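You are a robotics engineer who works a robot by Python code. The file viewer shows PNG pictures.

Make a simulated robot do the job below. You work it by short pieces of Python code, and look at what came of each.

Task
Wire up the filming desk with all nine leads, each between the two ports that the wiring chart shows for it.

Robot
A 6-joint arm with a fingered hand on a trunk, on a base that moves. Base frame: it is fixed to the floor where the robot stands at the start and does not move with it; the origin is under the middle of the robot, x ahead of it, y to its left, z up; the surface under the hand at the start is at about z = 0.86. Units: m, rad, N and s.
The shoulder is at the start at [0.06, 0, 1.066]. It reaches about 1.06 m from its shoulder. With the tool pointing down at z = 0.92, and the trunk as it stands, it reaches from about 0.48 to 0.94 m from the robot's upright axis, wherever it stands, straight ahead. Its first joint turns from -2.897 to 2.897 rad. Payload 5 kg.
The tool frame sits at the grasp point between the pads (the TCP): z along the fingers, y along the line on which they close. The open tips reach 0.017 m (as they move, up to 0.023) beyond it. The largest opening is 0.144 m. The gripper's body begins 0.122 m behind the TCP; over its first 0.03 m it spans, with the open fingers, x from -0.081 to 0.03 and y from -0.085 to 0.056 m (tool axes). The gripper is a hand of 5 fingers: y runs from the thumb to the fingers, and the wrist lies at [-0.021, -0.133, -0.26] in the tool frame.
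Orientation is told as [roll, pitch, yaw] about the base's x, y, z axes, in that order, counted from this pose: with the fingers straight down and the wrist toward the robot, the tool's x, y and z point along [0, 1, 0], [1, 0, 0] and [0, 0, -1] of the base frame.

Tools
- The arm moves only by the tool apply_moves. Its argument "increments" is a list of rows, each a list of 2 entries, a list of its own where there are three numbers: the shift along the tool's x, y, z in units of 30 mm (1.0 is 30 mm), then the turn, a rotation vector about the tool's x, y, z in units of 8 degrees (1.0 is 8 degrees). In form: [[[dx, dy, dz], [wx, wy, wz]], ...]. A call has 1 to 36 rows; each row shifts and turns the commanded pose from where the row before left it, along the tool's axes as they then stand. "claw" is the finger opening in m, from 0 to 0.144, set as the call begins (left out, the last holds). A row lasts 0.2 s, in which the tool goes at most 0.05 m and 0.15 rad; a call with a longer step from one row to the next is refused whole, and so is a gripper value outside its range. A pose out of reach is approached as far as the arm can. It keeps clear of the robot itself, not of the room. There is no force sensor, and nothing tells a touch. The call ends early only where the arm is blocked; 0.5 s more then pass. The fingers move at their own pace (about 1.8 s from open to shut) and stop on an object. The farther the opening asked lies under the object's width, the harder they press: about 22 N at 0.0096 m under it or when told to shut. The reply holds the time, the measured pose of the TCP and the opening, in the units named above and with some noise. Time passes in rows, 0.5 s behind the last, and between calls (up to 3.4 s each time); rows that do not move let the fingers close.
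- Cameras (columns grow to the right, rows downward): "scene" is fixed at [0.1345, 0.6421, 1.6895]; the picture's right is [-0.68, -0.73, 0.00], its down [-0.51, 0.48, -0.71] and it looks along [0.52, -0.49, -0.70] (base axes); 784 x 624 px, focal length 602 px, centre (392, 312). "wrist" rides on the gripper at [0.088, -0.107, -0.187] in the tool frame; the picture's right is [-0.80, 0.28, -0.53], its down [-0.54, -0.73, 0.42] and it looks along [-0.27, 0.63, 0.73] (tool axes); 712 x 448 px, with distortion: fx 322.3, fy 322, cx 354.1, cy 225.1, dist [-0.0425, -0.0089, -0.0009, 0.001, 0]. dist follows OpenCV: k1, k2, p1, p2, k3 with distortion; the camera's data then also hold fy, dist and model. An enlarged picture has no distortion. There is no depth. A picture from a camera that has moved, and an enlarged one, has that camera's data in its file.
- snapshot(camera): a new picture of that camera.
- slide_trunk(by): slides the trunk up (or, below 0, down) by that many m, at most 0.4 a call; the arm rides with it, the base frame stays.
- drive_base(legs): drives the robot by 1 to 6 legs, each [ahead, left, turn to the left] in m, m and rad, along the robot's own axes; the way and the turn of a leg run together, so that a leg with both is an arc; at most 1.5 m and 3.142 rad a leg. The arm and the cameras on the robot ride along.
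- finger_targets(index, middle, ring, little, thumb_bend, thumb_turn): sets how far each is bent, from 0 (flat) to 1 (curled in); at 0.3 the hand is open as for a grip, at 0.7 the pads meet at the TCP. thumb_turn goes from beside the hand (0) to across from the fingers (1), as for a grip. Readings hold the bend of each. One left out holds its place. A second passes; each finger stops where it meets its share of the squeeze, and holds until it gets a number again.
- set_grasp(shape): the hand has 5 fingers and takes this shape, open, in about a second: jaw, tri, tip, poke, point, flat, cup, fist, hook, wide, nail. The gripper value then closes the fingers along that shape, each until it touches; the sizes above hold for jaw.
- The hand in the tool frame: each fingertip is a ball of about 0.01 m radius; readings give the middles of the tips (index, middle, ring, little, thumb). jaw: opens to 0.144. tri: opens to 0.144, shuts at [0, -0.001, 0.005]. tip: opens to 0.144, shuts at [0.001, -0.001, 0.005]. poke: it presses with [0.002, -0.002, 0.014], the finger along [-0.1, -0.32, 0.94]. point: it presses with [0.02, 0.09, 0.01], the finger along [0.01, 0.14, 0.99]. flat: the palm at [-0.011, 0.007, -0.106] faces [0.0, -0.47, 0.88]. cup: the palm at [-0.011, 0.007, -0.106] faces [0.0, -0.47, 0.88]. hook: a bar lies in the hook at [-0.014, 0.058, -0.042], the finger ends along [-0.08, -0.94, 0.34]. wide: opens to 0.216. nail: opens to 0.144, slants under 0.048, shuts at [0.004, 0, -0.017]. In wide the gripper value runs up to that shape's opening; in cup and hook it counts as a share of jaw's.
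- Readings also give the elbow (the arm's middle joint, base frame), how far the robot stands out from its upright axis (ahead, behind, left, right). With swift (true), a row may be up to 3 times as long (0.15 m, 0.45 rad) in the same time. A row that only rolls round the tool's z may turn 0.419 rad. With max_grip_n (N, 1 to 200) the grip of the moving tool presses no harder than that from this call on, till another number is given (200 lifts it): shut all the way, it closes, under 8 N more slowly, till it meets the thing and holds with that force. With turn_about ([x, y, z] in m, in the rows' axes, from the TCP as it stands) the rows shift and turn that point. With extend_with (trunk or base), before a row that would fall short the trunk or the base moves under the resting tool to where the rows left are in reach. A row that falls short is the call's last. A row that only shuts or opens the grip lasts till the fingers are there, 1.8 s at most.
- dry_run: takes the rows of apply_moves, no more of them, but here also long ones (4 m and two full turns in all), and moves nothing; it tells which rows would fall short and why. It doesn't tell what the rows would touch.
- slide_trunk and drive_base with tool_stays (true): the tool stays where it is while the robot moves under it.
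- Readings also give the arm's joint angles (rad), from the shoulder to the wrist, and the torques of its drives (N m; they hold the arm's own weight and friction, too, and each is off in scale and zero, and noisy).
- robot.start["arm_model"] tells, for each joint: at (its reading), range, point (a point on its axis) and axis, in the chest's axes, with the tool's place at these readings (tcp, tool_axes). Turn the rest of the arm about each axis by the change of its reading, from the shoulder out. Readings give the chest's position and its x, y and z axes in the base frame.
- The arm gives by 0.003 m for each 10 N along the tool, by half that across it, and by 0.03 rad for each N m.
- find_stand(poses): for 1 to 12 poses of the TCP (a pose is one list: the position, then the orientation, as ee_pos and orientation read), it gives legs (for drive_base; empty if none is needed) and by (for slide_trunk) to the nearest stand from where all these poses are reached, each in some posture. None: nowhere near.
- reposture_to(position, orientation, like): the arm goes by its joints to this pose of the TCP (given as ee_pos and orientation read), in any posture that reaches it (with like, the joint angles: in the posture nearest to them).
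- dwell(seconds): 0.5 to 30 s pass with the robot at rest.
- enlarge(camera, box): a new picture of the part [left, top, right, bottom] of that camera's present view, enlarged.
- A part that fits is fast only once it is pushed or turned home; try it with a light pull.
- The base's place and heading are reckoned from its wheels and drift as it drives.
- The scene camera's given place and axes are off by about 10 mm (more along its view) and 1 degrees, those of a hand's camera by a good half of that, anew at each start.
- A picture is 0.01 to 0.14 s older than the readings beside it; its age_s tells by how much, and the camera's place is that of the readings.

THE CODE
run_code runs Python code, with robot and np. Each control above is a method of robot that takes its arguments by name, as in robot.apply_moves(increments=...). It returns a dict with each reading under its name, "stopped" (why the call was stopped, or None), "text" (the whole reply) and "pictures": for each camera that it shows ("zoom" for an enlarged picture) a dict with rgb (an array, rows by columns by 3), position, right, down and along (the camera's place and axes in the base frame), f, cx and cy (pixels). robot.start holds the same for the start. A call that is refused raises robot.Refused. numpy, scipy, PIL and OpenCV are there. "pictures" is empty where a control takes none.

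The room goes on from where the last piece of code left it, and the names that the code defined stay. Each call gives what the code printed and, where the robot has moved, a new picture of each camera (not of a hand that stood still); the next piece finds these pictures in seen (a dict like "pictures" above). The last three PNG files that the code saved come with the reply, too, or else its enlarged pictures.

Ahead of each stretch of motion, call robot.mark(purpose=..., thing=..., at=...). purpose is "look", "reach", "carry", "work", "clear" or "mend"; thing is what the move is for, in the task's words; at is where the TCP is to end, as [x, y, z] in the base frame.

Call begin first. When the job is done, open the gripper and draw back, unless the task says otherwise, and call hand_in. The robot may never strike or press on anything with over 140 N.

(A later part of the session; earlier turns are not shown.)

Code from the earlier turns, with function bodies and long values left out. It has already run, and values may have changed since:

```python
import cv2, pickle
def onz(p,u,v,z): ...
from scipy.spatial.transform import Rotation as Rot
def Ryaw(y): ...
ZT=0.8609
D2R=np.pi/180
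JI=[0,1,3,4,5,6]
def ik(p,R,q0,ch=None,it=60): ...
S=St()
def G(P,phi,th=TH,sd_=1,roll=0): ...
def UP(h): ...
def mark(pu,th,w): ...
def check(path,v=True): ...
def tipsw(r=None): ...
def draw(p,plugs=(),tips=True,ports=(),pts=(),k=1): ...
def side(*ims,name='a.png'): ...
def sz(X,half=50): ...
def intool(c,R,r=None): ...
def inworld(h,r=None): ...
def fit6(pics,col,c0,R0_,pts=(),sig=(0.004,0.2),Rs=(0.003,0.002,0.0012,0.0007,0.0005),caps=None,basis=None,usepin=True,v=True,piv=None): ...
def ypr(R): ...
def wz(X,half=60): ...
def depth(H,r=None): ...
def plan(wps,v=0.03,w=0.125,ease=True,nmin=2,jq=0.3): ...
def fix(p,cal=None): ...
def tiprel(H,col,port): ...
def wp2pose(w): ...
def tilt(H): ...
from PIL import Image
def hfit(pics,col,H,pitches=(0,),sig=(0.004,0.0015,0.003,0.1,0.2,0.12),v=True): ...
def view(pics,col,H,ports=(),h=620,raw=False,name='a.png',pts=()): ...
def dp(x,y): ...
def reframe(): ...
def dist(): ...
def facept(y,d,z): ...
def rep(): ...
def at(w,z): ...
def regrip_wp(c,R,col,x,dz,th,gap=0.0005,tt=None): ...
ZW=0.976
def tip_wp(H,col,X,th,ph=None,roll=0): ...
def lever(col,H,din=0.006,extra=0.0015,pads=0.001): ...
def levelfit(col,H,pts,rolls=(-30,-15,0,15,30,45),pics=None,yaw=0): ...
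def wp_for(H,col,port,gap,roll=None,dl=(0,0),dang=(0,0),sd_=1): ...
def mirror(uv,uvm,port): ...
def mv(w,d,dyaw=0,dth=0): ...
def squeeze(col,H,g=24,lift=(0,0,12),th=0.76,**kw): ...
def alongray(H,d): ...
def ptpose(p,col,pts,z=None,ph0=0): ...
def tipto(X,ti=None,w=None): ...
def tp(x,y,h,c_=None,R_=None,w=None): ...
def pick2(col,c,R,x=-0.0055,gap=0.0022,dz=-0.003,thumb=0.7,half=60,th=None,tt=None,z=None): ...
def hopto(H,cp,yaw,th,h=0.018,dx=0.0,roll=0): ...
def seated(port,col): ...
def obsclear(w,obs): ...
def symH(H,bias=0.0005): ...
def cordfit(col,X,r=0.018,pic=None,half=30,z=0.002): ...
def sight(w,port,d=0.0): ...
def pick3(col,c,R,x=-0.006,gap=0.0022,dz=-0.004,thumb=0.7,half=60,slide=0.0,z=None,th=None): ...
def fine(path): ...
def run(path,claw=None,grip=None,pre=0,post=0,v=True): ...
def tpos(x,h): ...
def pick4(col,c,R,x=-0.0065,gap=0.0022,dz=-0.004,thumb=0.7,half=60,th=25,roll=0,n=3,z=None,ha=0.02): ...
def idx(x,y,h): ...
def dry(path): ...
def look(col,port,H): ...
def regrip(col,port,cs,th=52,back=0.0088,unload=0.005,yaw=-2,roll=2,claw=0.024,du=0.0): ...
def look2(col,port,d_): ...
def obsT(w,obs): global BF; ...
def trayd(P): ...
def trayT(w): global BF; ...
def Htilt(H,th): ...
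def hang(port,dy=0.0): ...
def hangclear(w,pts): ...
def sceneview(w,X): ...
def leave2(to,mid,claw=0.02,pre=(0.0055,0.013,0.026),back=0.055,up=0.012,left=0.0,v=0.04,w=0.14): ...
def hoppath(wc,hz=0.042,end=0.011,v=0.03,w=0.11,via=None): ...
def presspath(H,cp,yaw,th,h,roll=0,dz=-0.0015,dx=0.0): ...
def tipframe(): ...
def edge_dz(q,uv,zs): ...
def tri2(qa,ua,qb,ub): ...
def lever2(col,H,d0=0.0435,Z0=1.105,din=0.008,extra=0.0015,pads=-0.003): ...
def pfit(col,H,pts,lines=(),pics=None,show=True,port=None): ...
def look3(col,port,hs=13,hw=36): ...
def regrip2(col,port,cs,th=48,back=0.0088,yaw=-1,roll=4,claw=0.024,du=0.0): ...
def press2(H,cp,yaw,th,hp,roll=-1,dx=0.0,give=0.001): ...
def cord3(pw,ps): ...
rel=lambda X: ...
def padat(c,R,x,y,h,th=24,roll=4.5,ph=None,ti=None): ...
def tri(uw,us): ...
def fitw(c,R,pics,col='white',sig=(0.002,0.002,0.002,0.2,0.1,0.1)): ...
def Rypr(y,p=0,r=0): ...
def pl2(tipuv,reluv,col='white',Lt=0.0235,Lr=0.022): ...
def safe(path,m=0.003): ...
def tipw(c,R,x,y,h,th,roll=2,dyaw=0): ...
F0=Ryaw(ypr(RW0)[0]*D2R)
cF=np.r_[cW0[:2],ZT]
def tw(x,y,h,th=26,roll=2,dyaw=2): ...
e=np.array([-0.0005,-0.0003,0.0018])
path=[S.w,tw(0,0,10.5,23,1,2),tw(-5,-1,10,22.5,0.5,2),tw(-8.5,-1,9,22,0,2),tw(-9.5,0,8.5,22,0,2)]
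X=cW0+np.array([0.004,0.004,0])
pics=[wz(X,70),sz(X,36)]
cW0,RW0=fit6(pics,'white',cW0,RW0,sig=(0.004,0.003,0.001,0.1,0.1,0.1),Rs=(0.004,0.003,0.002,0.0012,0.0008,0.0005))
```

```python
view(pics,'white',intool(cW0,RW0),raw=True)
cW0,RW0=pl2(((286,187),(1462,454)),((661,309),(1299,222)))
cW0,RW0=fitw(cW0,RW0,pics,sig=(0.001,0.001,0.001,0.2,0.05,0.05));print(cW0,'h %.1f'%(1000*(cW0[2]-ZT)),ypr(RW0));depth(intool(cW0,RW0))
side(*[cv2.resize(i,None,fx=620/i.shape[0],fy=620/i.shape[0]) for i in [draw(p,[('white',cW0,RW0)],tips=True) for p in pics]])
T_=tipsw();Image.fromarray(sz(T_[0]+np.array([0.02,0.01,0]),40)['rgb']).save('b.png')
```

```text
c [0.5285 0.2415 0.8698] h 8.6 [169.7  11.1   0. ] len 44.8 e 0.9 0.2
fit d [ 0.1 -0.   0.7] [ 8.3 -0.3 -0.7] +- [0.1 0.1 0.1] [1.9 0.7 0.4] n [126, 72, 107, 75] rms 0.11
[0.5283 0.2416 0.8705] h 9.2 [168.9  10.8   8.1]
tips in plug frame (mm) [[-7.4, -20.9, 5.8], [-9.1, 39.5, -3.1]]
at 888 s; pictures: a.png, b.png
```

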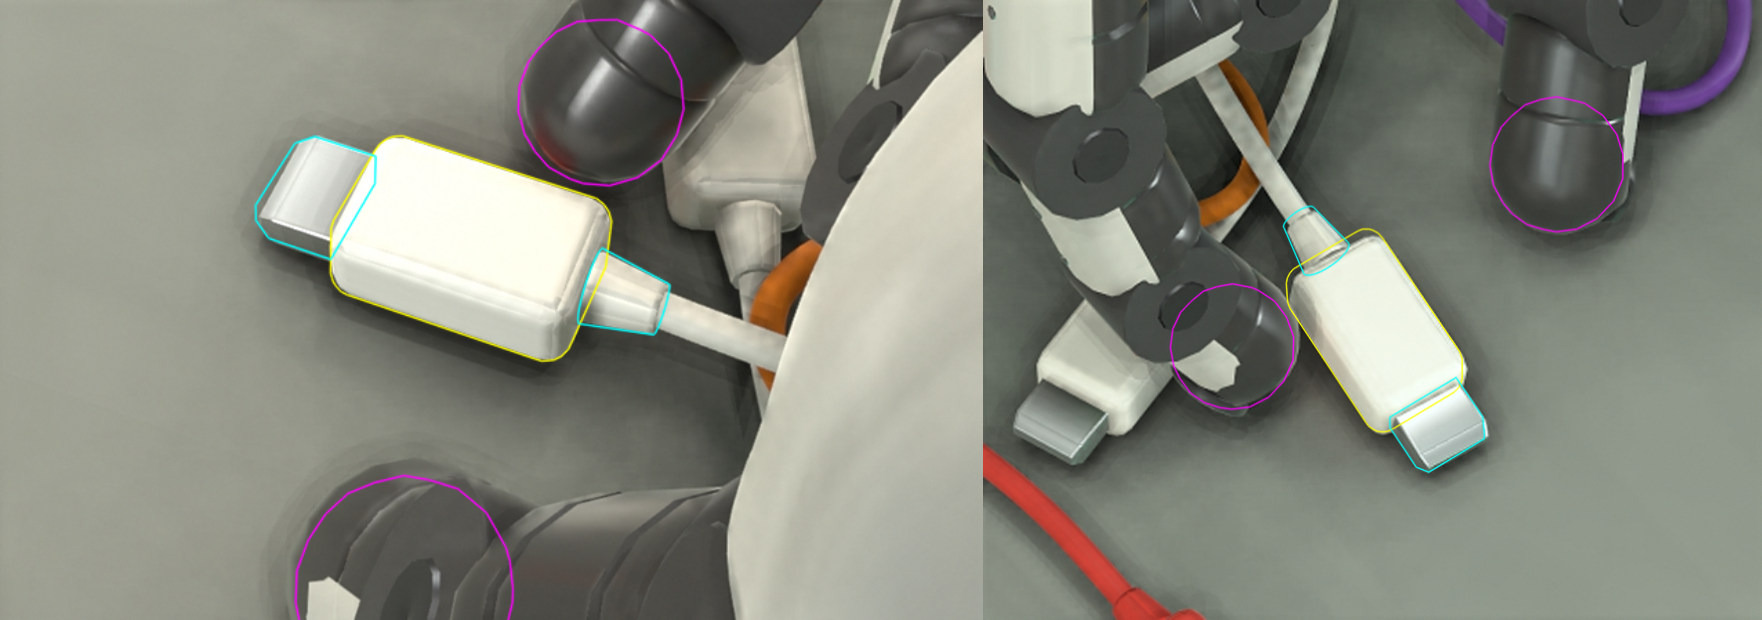

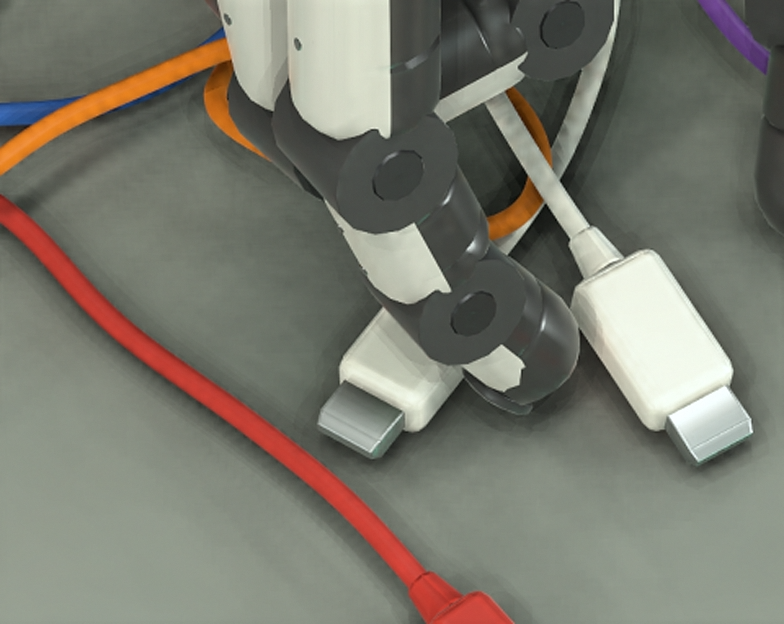

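```python
F0=Ryaw(ypr(RW0)[0]*D2R)
w1=mv(S.w,-1000*F0[:,1]*0.002+np.array([0,0,2]),dyaw=-1.5);w2=mv(S.w,-1000*F0[:,1]*0.006+np.array([-0.5,0,3]),dyaw=-3);w2[6]=2
path=[w1,(w1+w2)/2,w2,w2];safe(path,0.002);r=run(path,claw=0,grip=18);rep()
X=cW0;pics=[wz(X,70),sz(X,36)];S.pics=pics
cW0,RW0=fit6(pics,'white',cW0,RW0,sig=(0.004,0.004,0.002,0.15,0.15,0.15),Rs=(0.004,0.003,0.002,0.0012,0.0008,0.0005))
print(cW0,'h %.1f'%(1000*(cW0[2]-ZT)),ypr(RW0));H=intool(cW0,RW0);depth(H);print(tilt(H))
side(*[cv2.resize(i,None,fx=620/i.shape[0],fy=620/i.shape[0]) for i in [draw(p,[('white',cW0,RW0)],tips=True) for p in pics]])
```

```text
rows 4 clear rack/shelf/chart/table [0.061 0.016 0.028 0.019] [(0, 53), (0, 52), (0, 67), (0, 2)] lim 0.65 q6 2.17 dq 0.05 err 0.0000 [ 0.11  0.37  1.31 -0.07  2.17 -2.11]
t 889.4 err mm [-2.  -0.4  3.2] mrad [10. -9.  7.] w 0.009 tq [-1.46, -20.99, 0.82, -13.67, 2.4, 1.33, -0.51]
889.4 [0.0012, 0.013, 0.0071] [0.0019, -0.0225, 0.005] [0.66, 0.93, 0.95, 0.96, 0.65, 1.0] F [-0.1  3.4 -4.8] h [11.  12.5] dist 35.6 0.009
fit d [ 0.7  5.9 -2.3] [ 0.9 -4.9  2.5] +- [0.1 0.1 0.2] [2.3 0.8 0.4] n [86, 78, 98, 73] rms 0.13
[0.5268 0.2356 0.869 ] h 7.7 [170.6   5.6   9.3]
tips in plug frame (mm) [[-9.4, -17.4, 5.2], [-9.4, 17.9, 1.0]]
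27.123355299089855
at 890 s; pictures: scene, wrist, a.png
```

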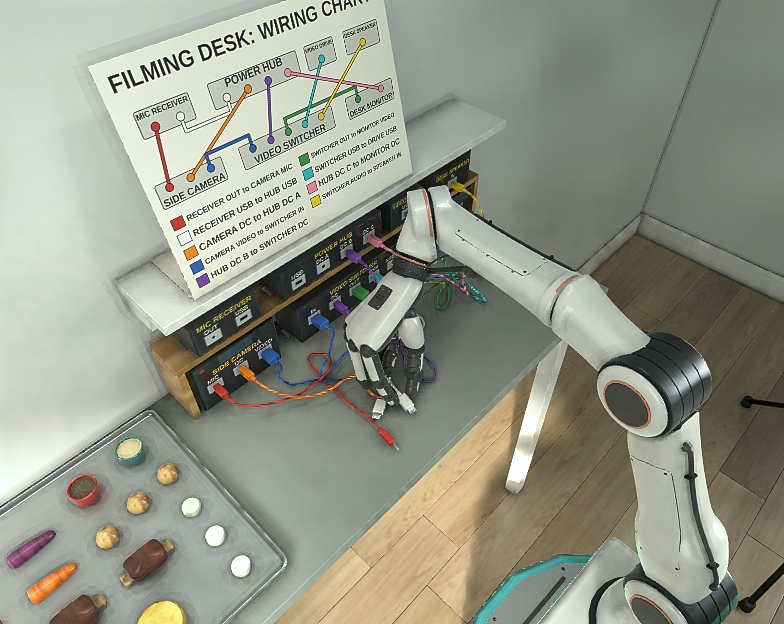

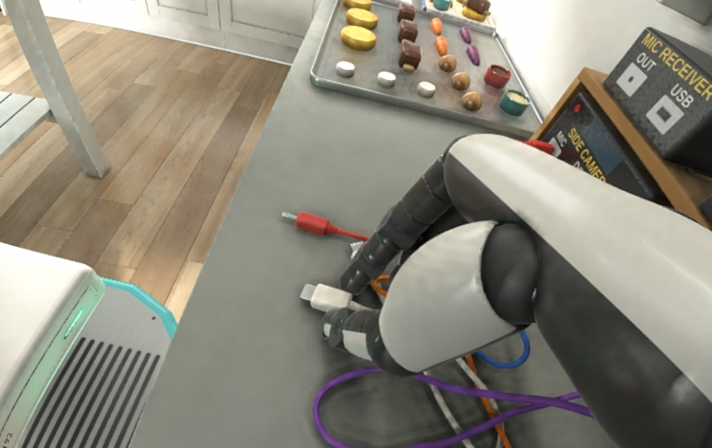

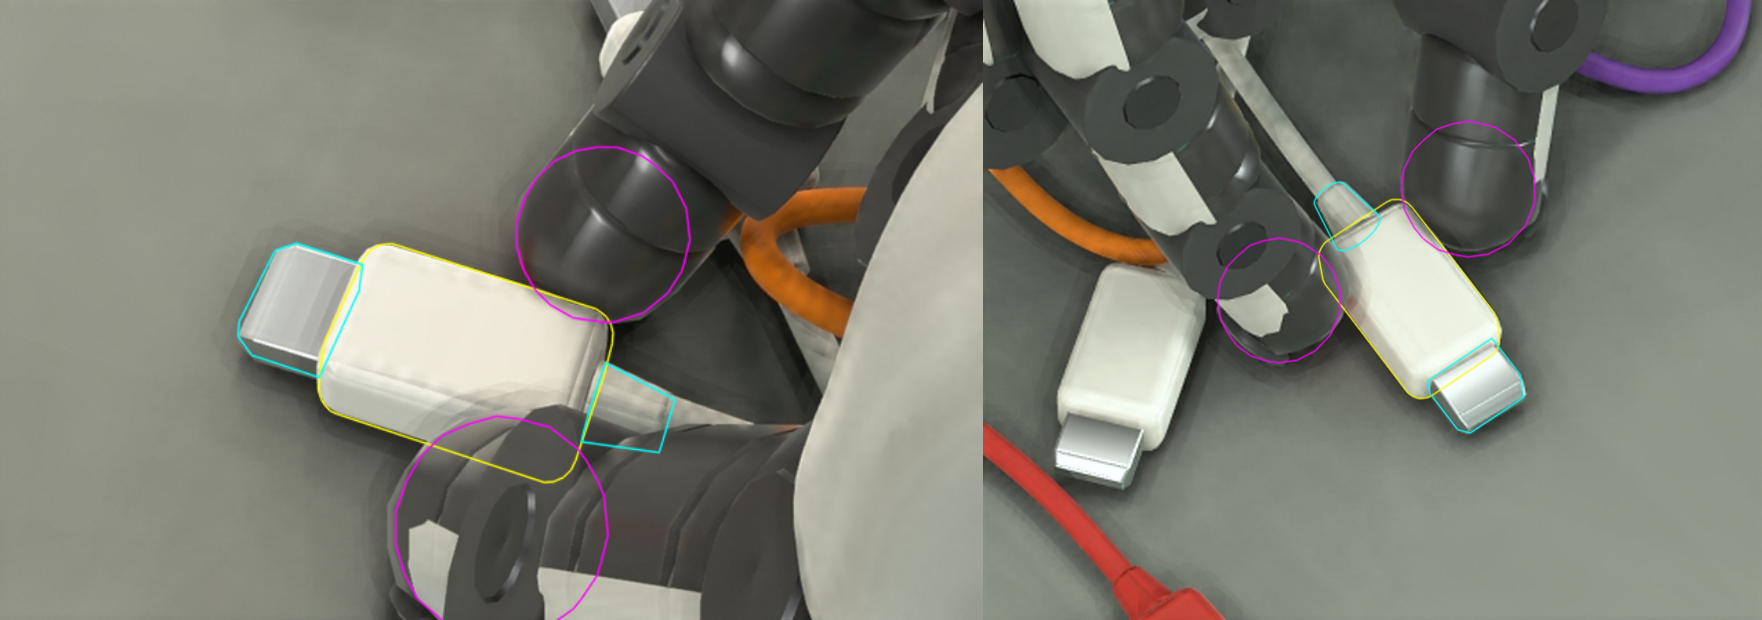

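```python
q=fix(pics[1]);A=onz(q,*dp(1094,472)[1],ZT+0.008);B=onz(q,*dp(1160,268)[1],ZT+0.012);print(A,B,np.arctan2(*(A-B)[1::-1])/D2R)
a=(A-B)*[1,1,0];a/=np.linalg.norm(a);cW1=A-0.0235*a;cW1[2]=ZT+0.0065;RW1=Rypr(np.arctan2(a[1],a[0])/D2R,-4)
p1=[sz(cW1,26)];cW1,RW1=fit6(p1,'white',cW1,RW1,sig=(0.002,0.002,0.0003,0.05,0.05,0.1),Rs=(0.0015,0.001,0.0006));print(cW1,ypr(RW1))
side(draw(p1[0],[('white',cW1,RW1)],tips=True))
reframe();print(S.w,tilt(H),ypr(inworld(H)[1]))
for th in(27,40,50,58):
    print(th,end=' ');check([hopto(H,cW1,ypr(RW1)[0],th,h=0.018,roll=0)])
```

```text
[0.5368 0.2923 0.8692] [0.5552 0.2616 0.8732] 120.95140157539916
fit d [ 0.4 -0.8 -0. ] [-2.6 -1.3  0.8] +- [0.6 0.1 0.3] [1.6 2.  0.7] n [89, 61] rms 0.1
[0.5493 0.2729 0.8678] [121.8  -5.2  -2.7]
[  0.5376   0.2348   0.8698 169.9685  22.06     1.       3.0636] 27.283184202351077 [170.6   5.6   9.3]
27 rows 1 clear rack/shelf/chart/table [0.102 0.141 0.154 0.023] [(0, 15), (0, 17), (0, 52), (0, 5)] lim 0.76 q6 1.37 dq 0.90 err 0.0000 [ 0.15 -0.01  1.8   0.47  1.37 -1.23]
40 rows 1 clear rack/shelf/chart/table [0.099 0.133 0.143 0.02 ] [(0, 15), (0, 52), (0, 52), (0, 5)] lim 0.77 q6 1.51 dq 0.85 err 0.0000 [ 0.23  0.08  1.8   0.57  1.51 -1.27]
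50 rows 1 clear rack/shelf/chart/table [0.099 0.134 0.148 0.006] [(0, 15), (0, 67), (0, 67), (0, 14)] lim 0.76 q6 1.61 dq 0.82 err 0.0000 [ 0.27  0.14  1.81  0.63  1.61 -1.31]
58 rows 1 clear rack/shelf/chart/table [ 0.099  0.144  0.16  -0.007] [(0, 15), (0, 66), (0, 66), (0, 14)] lim 0.74 q6 1.69 dq 0.80 err 0.0000 [ 0.3   0.19  1.82  0.68  1.69 -1.33]
at 890 s; pictures: a.png
```

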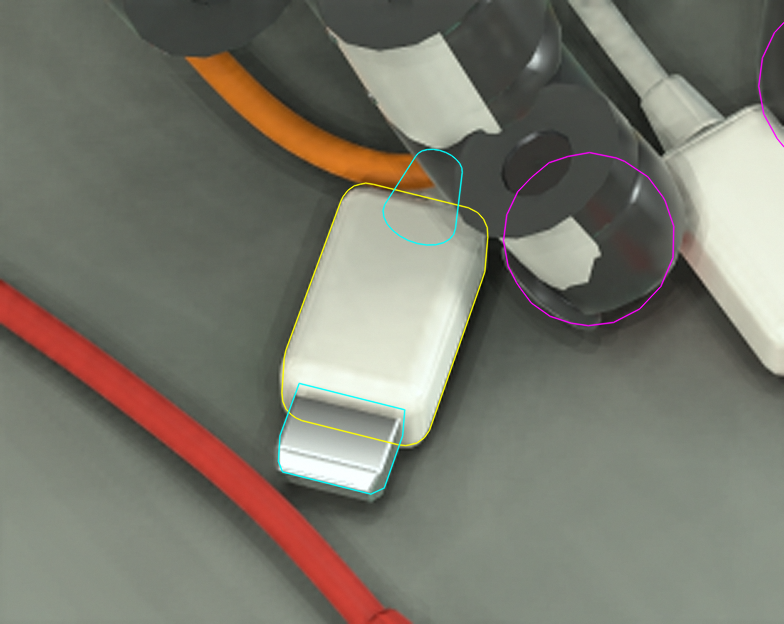

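```python
yaw=ypr(RW1)[0];cW1[2]=ZT+0.006
wc=hopto(H,cW1,yaw,36,h=0.019,roll=-2);path=hoppath(wc,hz=0.040);safe(path);dry(path)
mark('carry','white lead',wc);r=run(path);rep()
c,R=inworld(H);pics=[wz(c,70),sz(c,36)];S.pics=pics
H=hfit(pics,'white',H,pitches=(-4,4),sig=(0.002,0.002,0.002,0.15,0.15,0.1))
c,R=inworld(H);side(*[cv2.resize(i,None,fx=620/i.shape[0],fy=620/i.shape[0]) for i in [draw(p,[('white',c,R),('white',cW1,RW1)],tips=True) for p in pics]])
```

```text
rows 13 clear rack/shelf/chart/table [0.066 0.018 0.027 0.016] [(0, 53), (2, 52), (2, 52), (0, 2)] lim 0.65 q6 1.48 dq 0.12 err 0.0000 [ 0.22  0.03  1.8   0.56  1.48 -1.28]
dry: every row is in reach
t 892.7 err mm [-2.4  0.6  1.6] mrad [13. -2.  7.] w 0.0091 tq [-1.09, -18.19, 0.27, -17.54, 2.98, 1.18, -0.29]
892.7 [0.0017, 0.012, 0.0058] [0.0014, -0.0207, 0.0042] [0.67, 1.0, 1.0, 1.0, 0.65, 1.0] F [ 5.8  4.1 -1.8] h [33.6 31.3] dist 32.7 0.0091
starts [(0.21, [134.3, 2.6, 6.5]), (0.21, [134.8, -0.7, -16.3])]
plug [0.5285 0.2936 0.9101] [134.3   2.6   6.5] tilt in hand 38.7
tips in plug frame (mm) [[-30.6, -17.1, -14.9], [-23.6, 14.4, -20.4]]
at 893 s; pictures: scene, wrist, a.png
```

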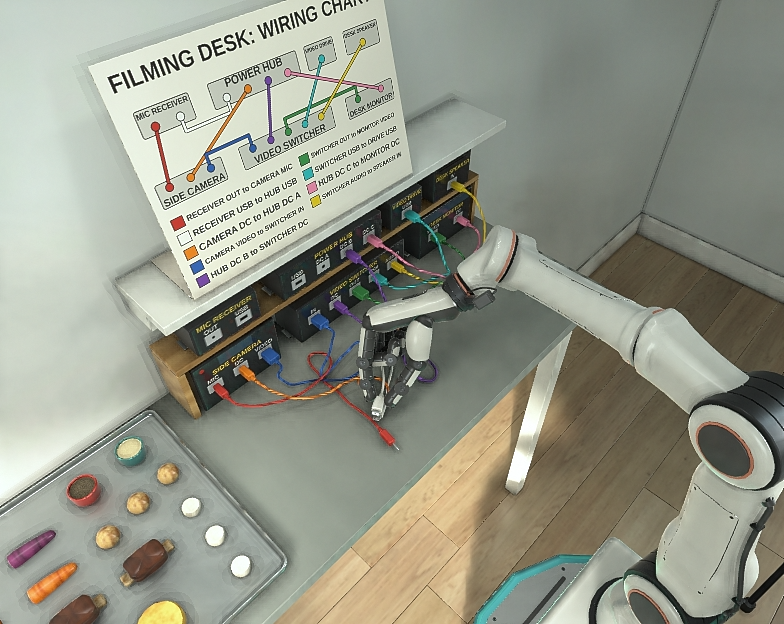

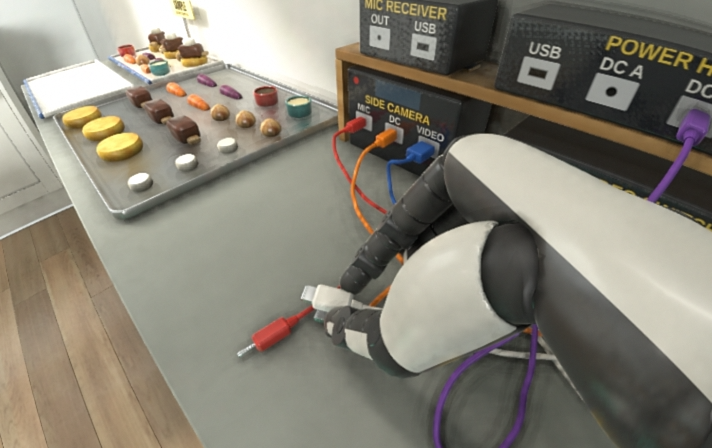

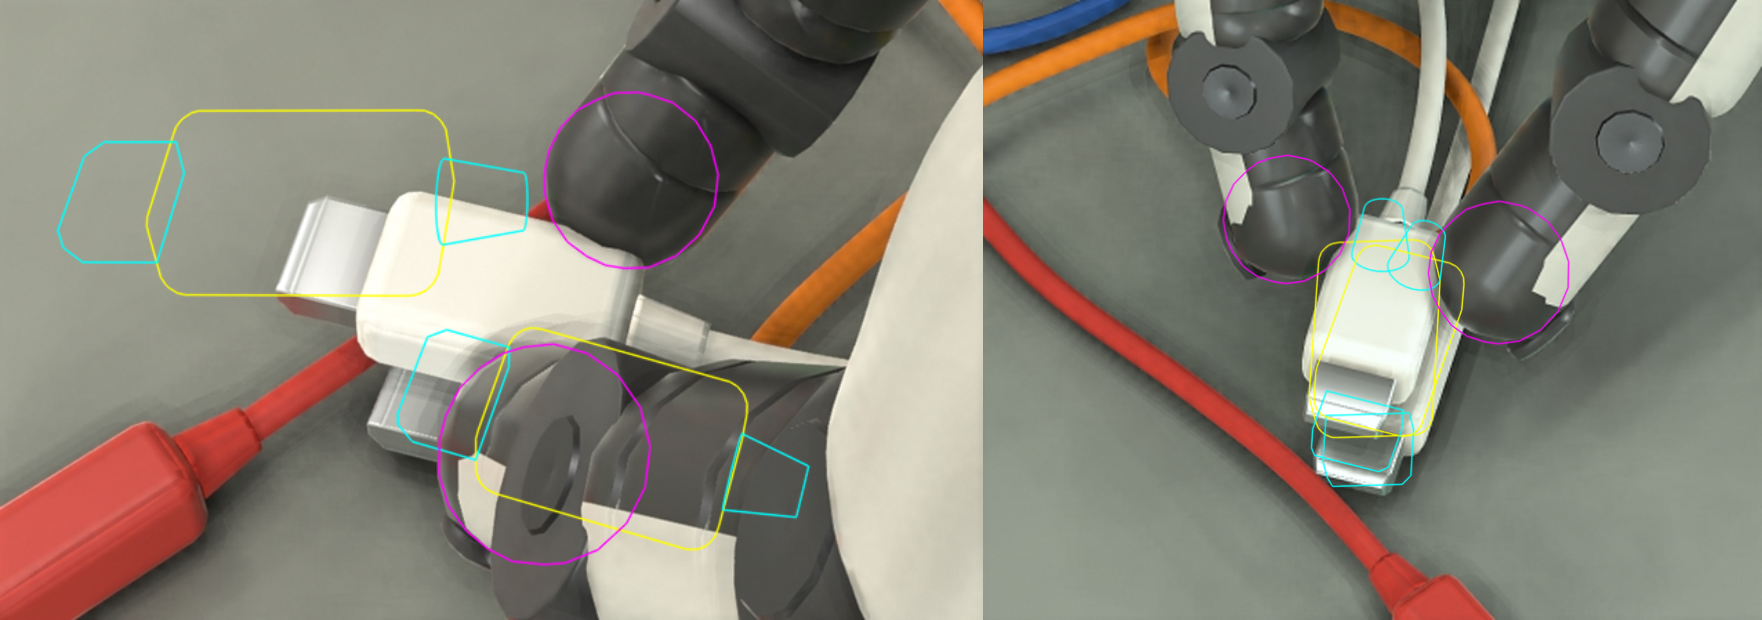

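```python
view(pics,'white',H,raw=True)
c,R=pl2(((299,254),(1346,413)),((708,342),(1411,195)))
R=R@Rot.from_euler('x',3*D2R).as_matrix()
c,R=fitw(c,R,pics,sig=(0.001,0.001,0.001,0.2,0.05,0.05));H=intool(c,R);print(c,ypr(R),tilt(H));depth(H)
A,e1=tri((380,412),(1353,476));print('W1 tip',A,e1,cW1+RW1[:,0]*0.0235)
cW1[:2]+=(A-(cW1+RW1[:,0]*0.0235))[:2]
side(*[cv2.resize(i,None,fx=620/i.shape[0],fy=620/i.shape[0]) for i in [draw(p,[('white',c,R),('white',cW1,RW1)],tips=False) for p in pics]])
```

```text
c [0.5425 0.2804 0.8928] h 31.5 [125.5  -6.2   0. ] len 43.8 e 0.1 0.4
fit d [ 0.  -0.1 -0.9] [-8.9 -1.8 -1.1] +- [0.1 0.2 0.3] [2.3 1.2 0.7] n [75, 80, 66, 58] rms 0.13
[0.5425 0.2806 0.8919] [124.4  -8.1  -5.8] 28.351803823215334
tips in plug frame (mm) [[-9.1, -16.6, 2.6], [-8.1, 16.1, 3.5]]
W1 tip [0.5334 0.2935 0.8678] 1.0455961214731446 [0.537  0.2928 0.8694]
at 893 s; pictures: a.png
```

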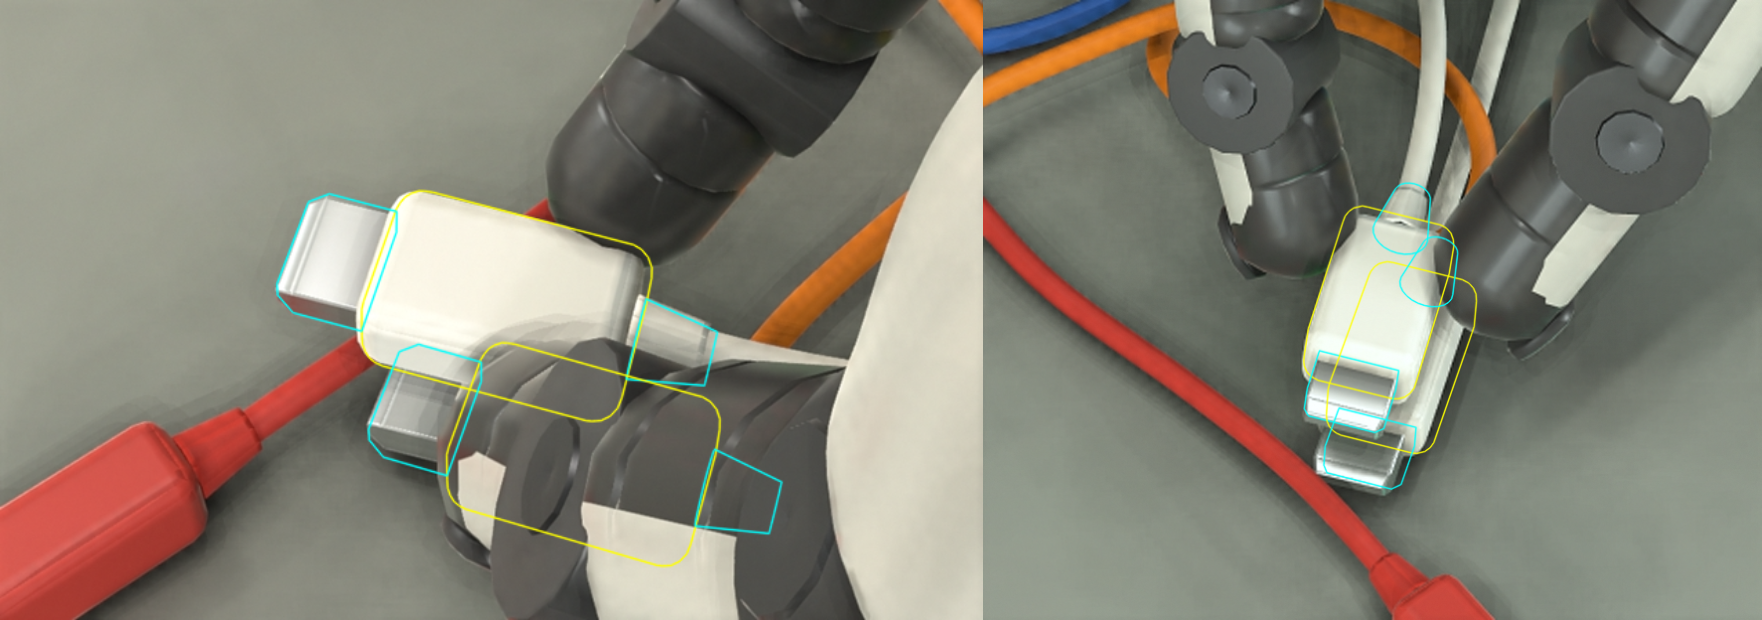

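```python
cW1[:2]+=np.array([0.0005,0.0007])
path=press2(H,cW1,yaw,36,0.0160,roll=1);safe(path);mark('work','white lead',path[-1]);S.h0=S.last
r=run(path,grip=6);rep()
c,R=inworld(H);pics=[wz(c,70),sz(c,36)];S.pics=pics
c,R=fit6(pics,'white',c+UP(0.002),Rypr(ypr(R)[0],-3,0),sig=(0.001,0.001,0.002,0.1,0.1,0.05),Rs=(0.0015,0.001,0.0006));H=intool(c,R);print(c,'h %.1f'%(1000*(c[2]-ZT)),ypr(R),tilt(H));depth(H)
side(*[cv2.resize(i,None,fx=620/i.shape[0],fy=620/i.shape[0]) for i in [draw(p,[('white',c,R)],tips=False) for p in pics]])
```

```text
err [-2.4  0.6  1.6] down 17.4
rows 4 clear rack/shelf/chart/table [0.101 0.134 0.142 0.017] [(0, 15), (1, 53), (1, 52), (3, 2)] lim 0.77 q6 1.45 dq 0.08 err 0.0000 [ 0.19  0.05  1.8   0.51  1.45 -1.2 ]
t 894.1 err mm [-3.1 -0.3  1. ] mrad [20. -8.  7.] w 0.0077 tq [-0.39, -17.3, 0.67, -17.15, 2.5, 0.83, -0.33]
894.1 [0.0019, 0.0105, 0.0064] [0.0, -0.0187, 0.0042] [0.69, 0.98, 0.99, 1.0, 0.66, 1.0] F [-0.1 -1.2 -1.2] h [14.  13.7] dist 29.3 0.0077
fit d [-0.2 -0.9  0.6] [6.9 0.3 1.9] +- [0.2 0.2 0.4] [2.9 1.3 0.8] n [67, 77, 77, 65] rms 0.16
[0.5414 0.2813 0.8765] h 15.3 [124.4  -2.9   6.8] 33.87511685160077
tips in plug frame (mm) [[-9.2, -13.9, 0.9], [-9.1, 15.2, -2.9]]
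at 894 s; pictures: scene, wrist, a.png
```

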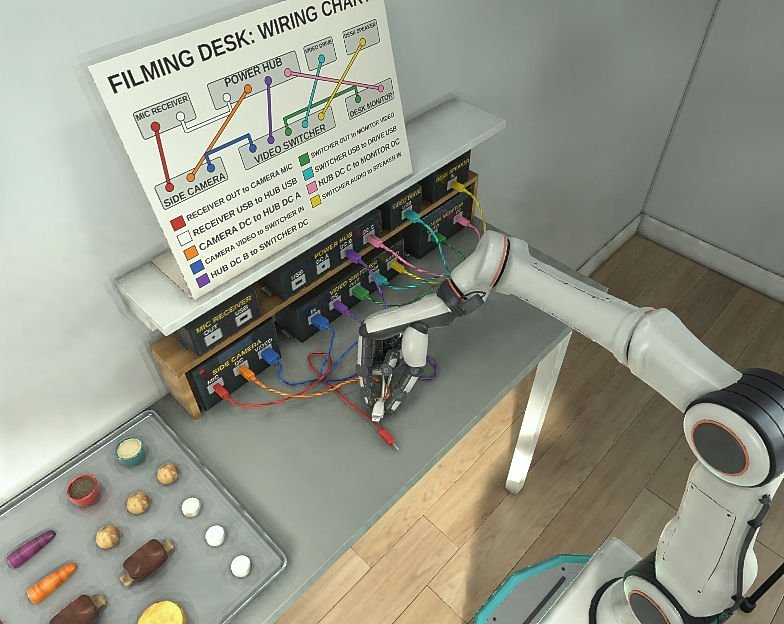

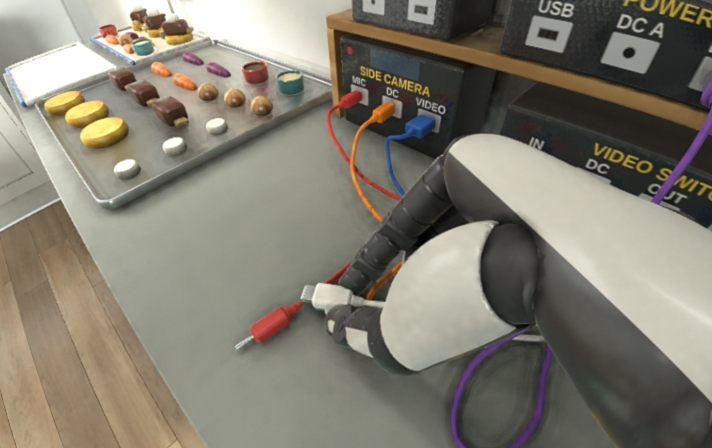

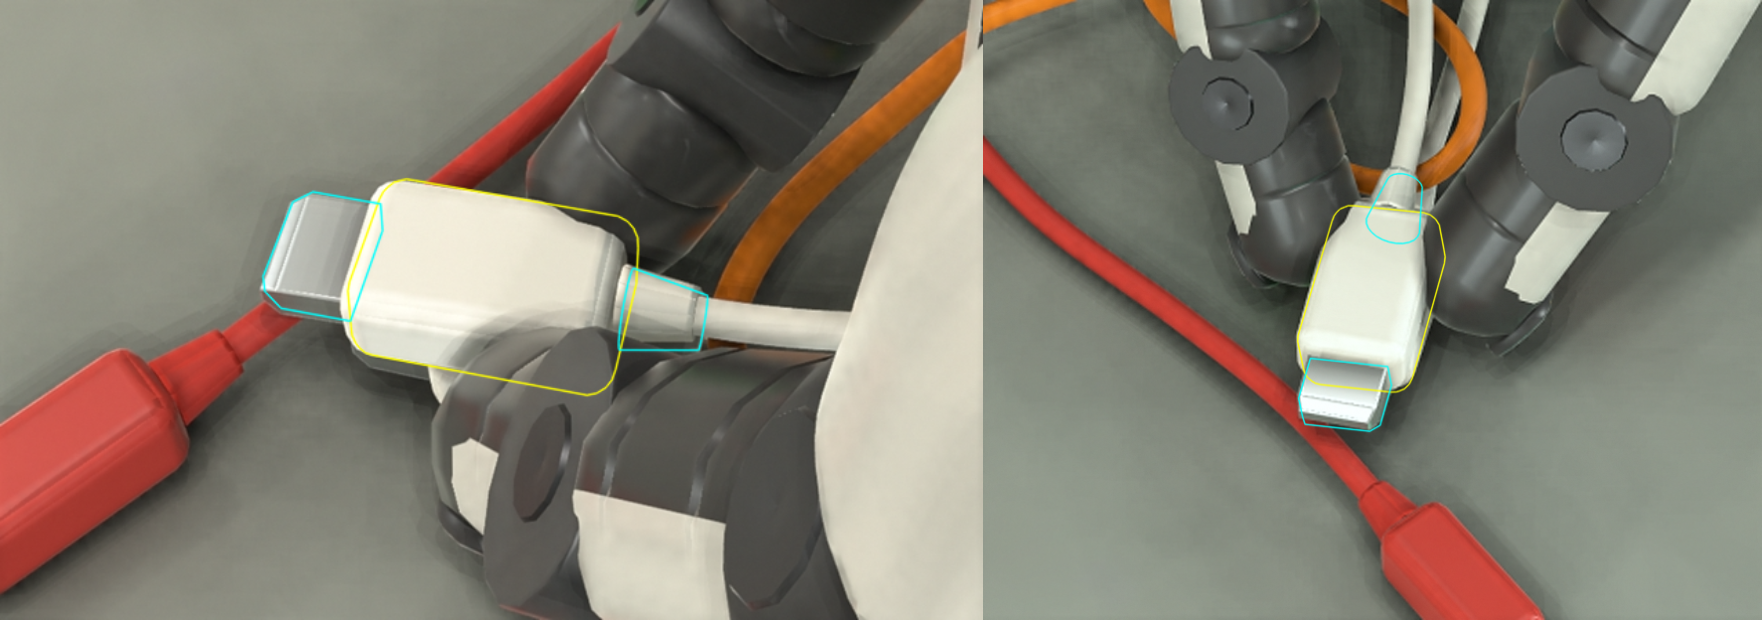

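```python
mark('carry','white lead',mv(S.w,[0,0,22]));run([mv(S.w,[0,0,3]),mv(S.w,[0,0,7])],v=False);r=run([mv(S.w,[0,0,7]),mv(S.w,[0,0,15])],grip=20);rep()
c,R=inworld(H);pics=[wz(c,70),sz(c,36)];S.pics=pics
def wref6(H,pics,col='white',sig=(0.001,0.001,0.0015,0.12,0.1,0.06),Rs=(0.0015,0.001,0.0006),port=None):
    c,R=inworld(H);c,R=fit6(pics,col,c,R,sig=sig,Rs=Rs);H=intool(c,R);print(c,'h %.1f'%(1000*(c[2]-ZT)),ypr(R),'tilt %.1f'%tilt(H));depth(H)
    if port: print('tip',*tiprel(H,col,port))
    view(pics,col,H,[port] if port else []);return H
H=wref6(H,pics)
```

```text
t 895.8 err mm [-3.1  0.6  1.9] mrad [16. -8.  8.] w 0.0007 tq [0.19, -18.54, 1.1, -17.44, 2.88, 1.24, -0.37]
895.8 [0.0035, 0.0094, 0.0065] [-0.0009, -0.0163, 0.0048] [0.68, 1.0, 1.0, 1.0, 0.68, 1.0] F [-1.  -1.8  1.1] h [37.7 35.7] dist 26.1 0.0007
fit d [-0.1  0.4 -1.8] [-5.2 -4.2  3.5] +- [0.2 0.2 0.5] [2.5 1.5 0.9] n [60, 63, 58, 58] rms 0.17
[0.5409 0.2818 0.8976] h 36.4 [127.6  -7.1   1.4] tilt 29.4
tips in plug frame (mm) [[-8.2, -13.0, 2.7], [-9.0, 13.0, 0.1]]
at 896 s; pictures: scene, wrist, a.png
```

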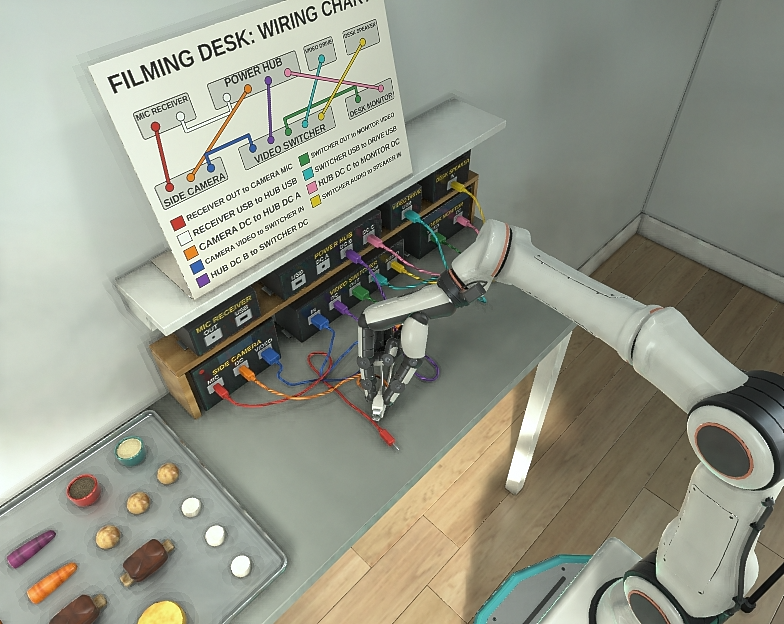

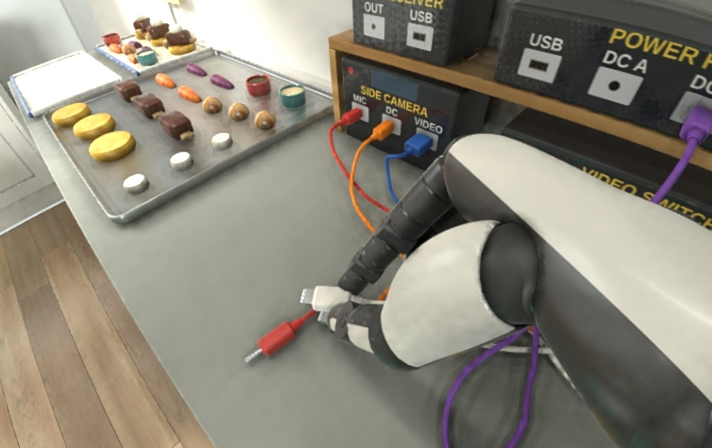

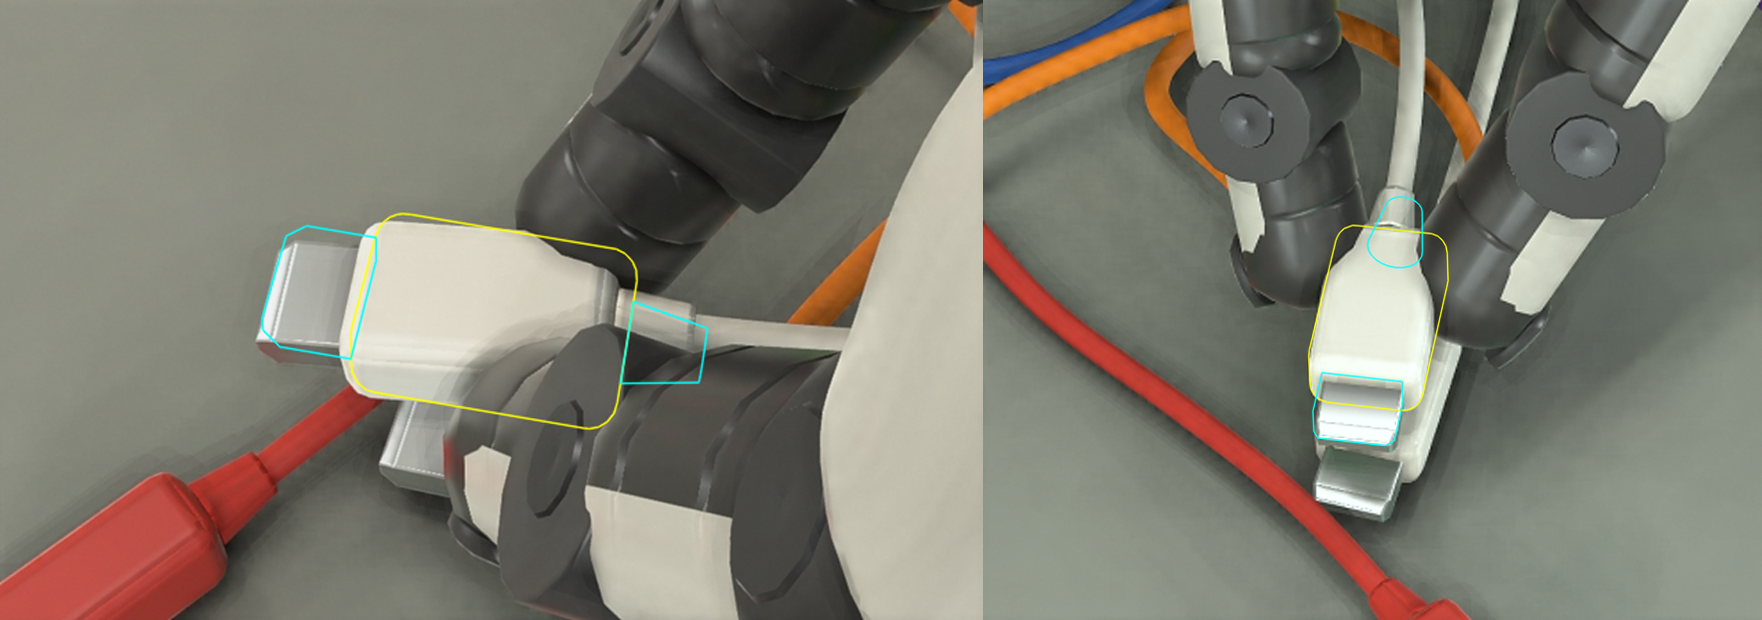

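```python
pics=[wz(c,50),sz(c,24)];view(pics,'white',H,raw=True)
r=robot.snapshot(camera='wrist');print(r.keys())
```

```text
dict_keys(['stopped', 'text', 'taken', 'pictures'])
at 896 s; pictures: a.png
```

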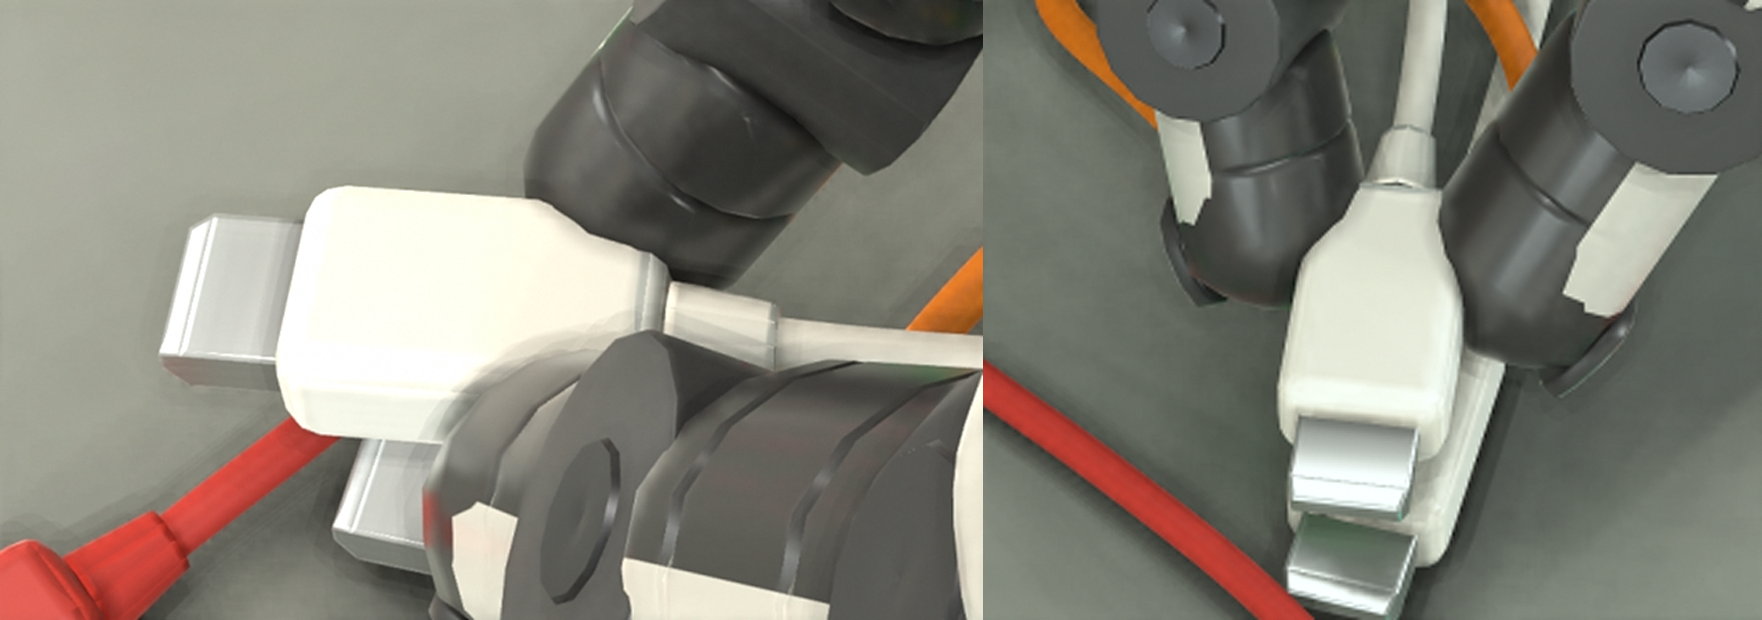

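```python
c,R=pl2(((190,300),(1351,498)),((775,343),(1410,140)))
c,R=fitw(c,R,pics,sig=(0.0005,0.0005,0.0005,0.2,0.03,0.03));H=intool(c,R);print(c,ypr(R),tilt(H));depth(H);view(pics,'white',H)
```

```text
c [0.5407 0.2817 0.8992] h 38.0 [129.8  -0.4   0. ] len 43.8 e 0.3 0.3
fit d [ 0.3 -0.4 -0.7] [-3.1  0.6 -0.1] +- [0.1 0.1 0.3] [2.5 1.1 0.6] n [51, 78, 62, 64] rms 0.15
[0.5408 0.2821 0.8985] [129.7   0.1  -3.1] 36.72241842792817
tips in plug frame (mm) [[-9.2, -12.6, -0.3], [-8.8, 13.5, -0.9]]
at 896 s; pictures: a.png
```

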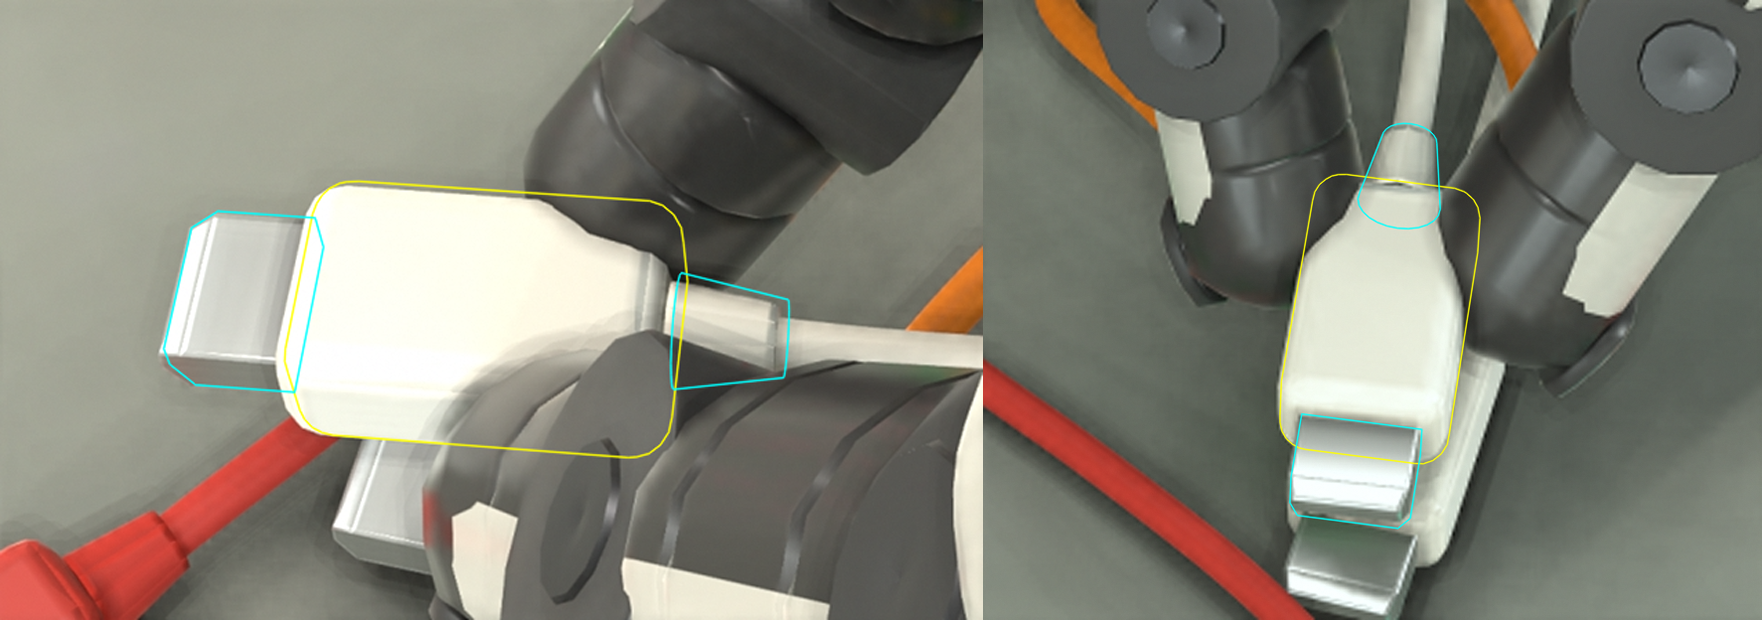

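```python
reframe();print(S.w,tilt(H))
wl=tip_wp(H,'white',facept(0.262,0.016,ZW-0.010),52,roll=2);print(wl)
w1=mv(S.w,[6,0,25],dyaw=-12,dth=-4);w2=G([0.605,0.275,0.948],62,33,1,1);w3=G([0.675,0.265,0.953],14,45,1,2)
path=plan([w1,w2,w3,wl],v=0.03,w=0.12);safe(path);dry(path)
q=np.array(S.last['joint angles']);ch=np.array(S.last['chest position'])
for a in path[::2]:
    p,R=wp2pose(a);q,e_=ik(p,R,q,ch);print(a.round(3),q[JI].round(2))
```

```text
[  0.5493   0.2744   0.896  128.3274  35.2935   1.      -3.6009] 35.79564771263997
[ 0.7025  0.2612  0.9564  2.0346 52.      1.      2.    ]
rows 21 clear rack/shelf/chart/table [0.034 0.079 0.097 0.045] [(20, 1), (20, 7), (20, 7), (0, 5)] lim 0.65 q6 0.83 dq 0.26 err 0.0000 [-0.52  0.14  1.58 -1.44  1.56  2.35]
dry: every row is in reach
[  0.551   0.274   0.904 125.289  33.96    1.     -3.601] [ 0.19 -0.    1.77  0.49  1.43 -1.1 ]
[  0.558   0.274   0.925 112.332  31.305   1.     -3.536] [ 0.14 -0.14  1.85  0.47  1.2  -0.79]
[ 0.568  0.275  0.934 98.785 31.5    1.    -2.578] [ 0.08 -0.22  1.9   0.38  1.   -0.41]
[ 0.58   0.275  0.941 85.291 31.902  1.    -1.051] [-0.01 -0.27  1.91  0.15  0.87  0.07]
[ 0.594  0.275  0.946 71.803 32.48   1.     0.387] [-0.12 -0.28  1.91 -0.19  0.83  0.59]
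[ 0.609  0.275  0.949 58.289 33.285  1.     1.12 ] [-0.24 -0.25  1.88 -0.55  0.9   1.08]
[ 0.626  0.273  0.95  44.941 35.389  1.     1.515] [-0.33 -0.2   1.84 -0.83  1.03  1.47]
[ 0.645  0.27   0.951 31.901 38.773  1.     1.816] [-0.4  -0.13  1.79 -1.04  1.17  1.78]
[ 0.666  0.266  0.952 19.163 43.049  1.     1.982] [-0.46 -0.04  1.72 -1.22  1.33  2.04]
[ 0.69   0.263  0.955  7.044 48.674  1.     2.   ] [-0.51  0.09  1.62 -1.37  1.49  2.25]
[ 0.702  0.261  0.956  2.035 52.     1.     2.   ] [-0.52  0.14  1.58 -1.44  1.56  2.35]
at 896 s; pictures: scene, wrist
```

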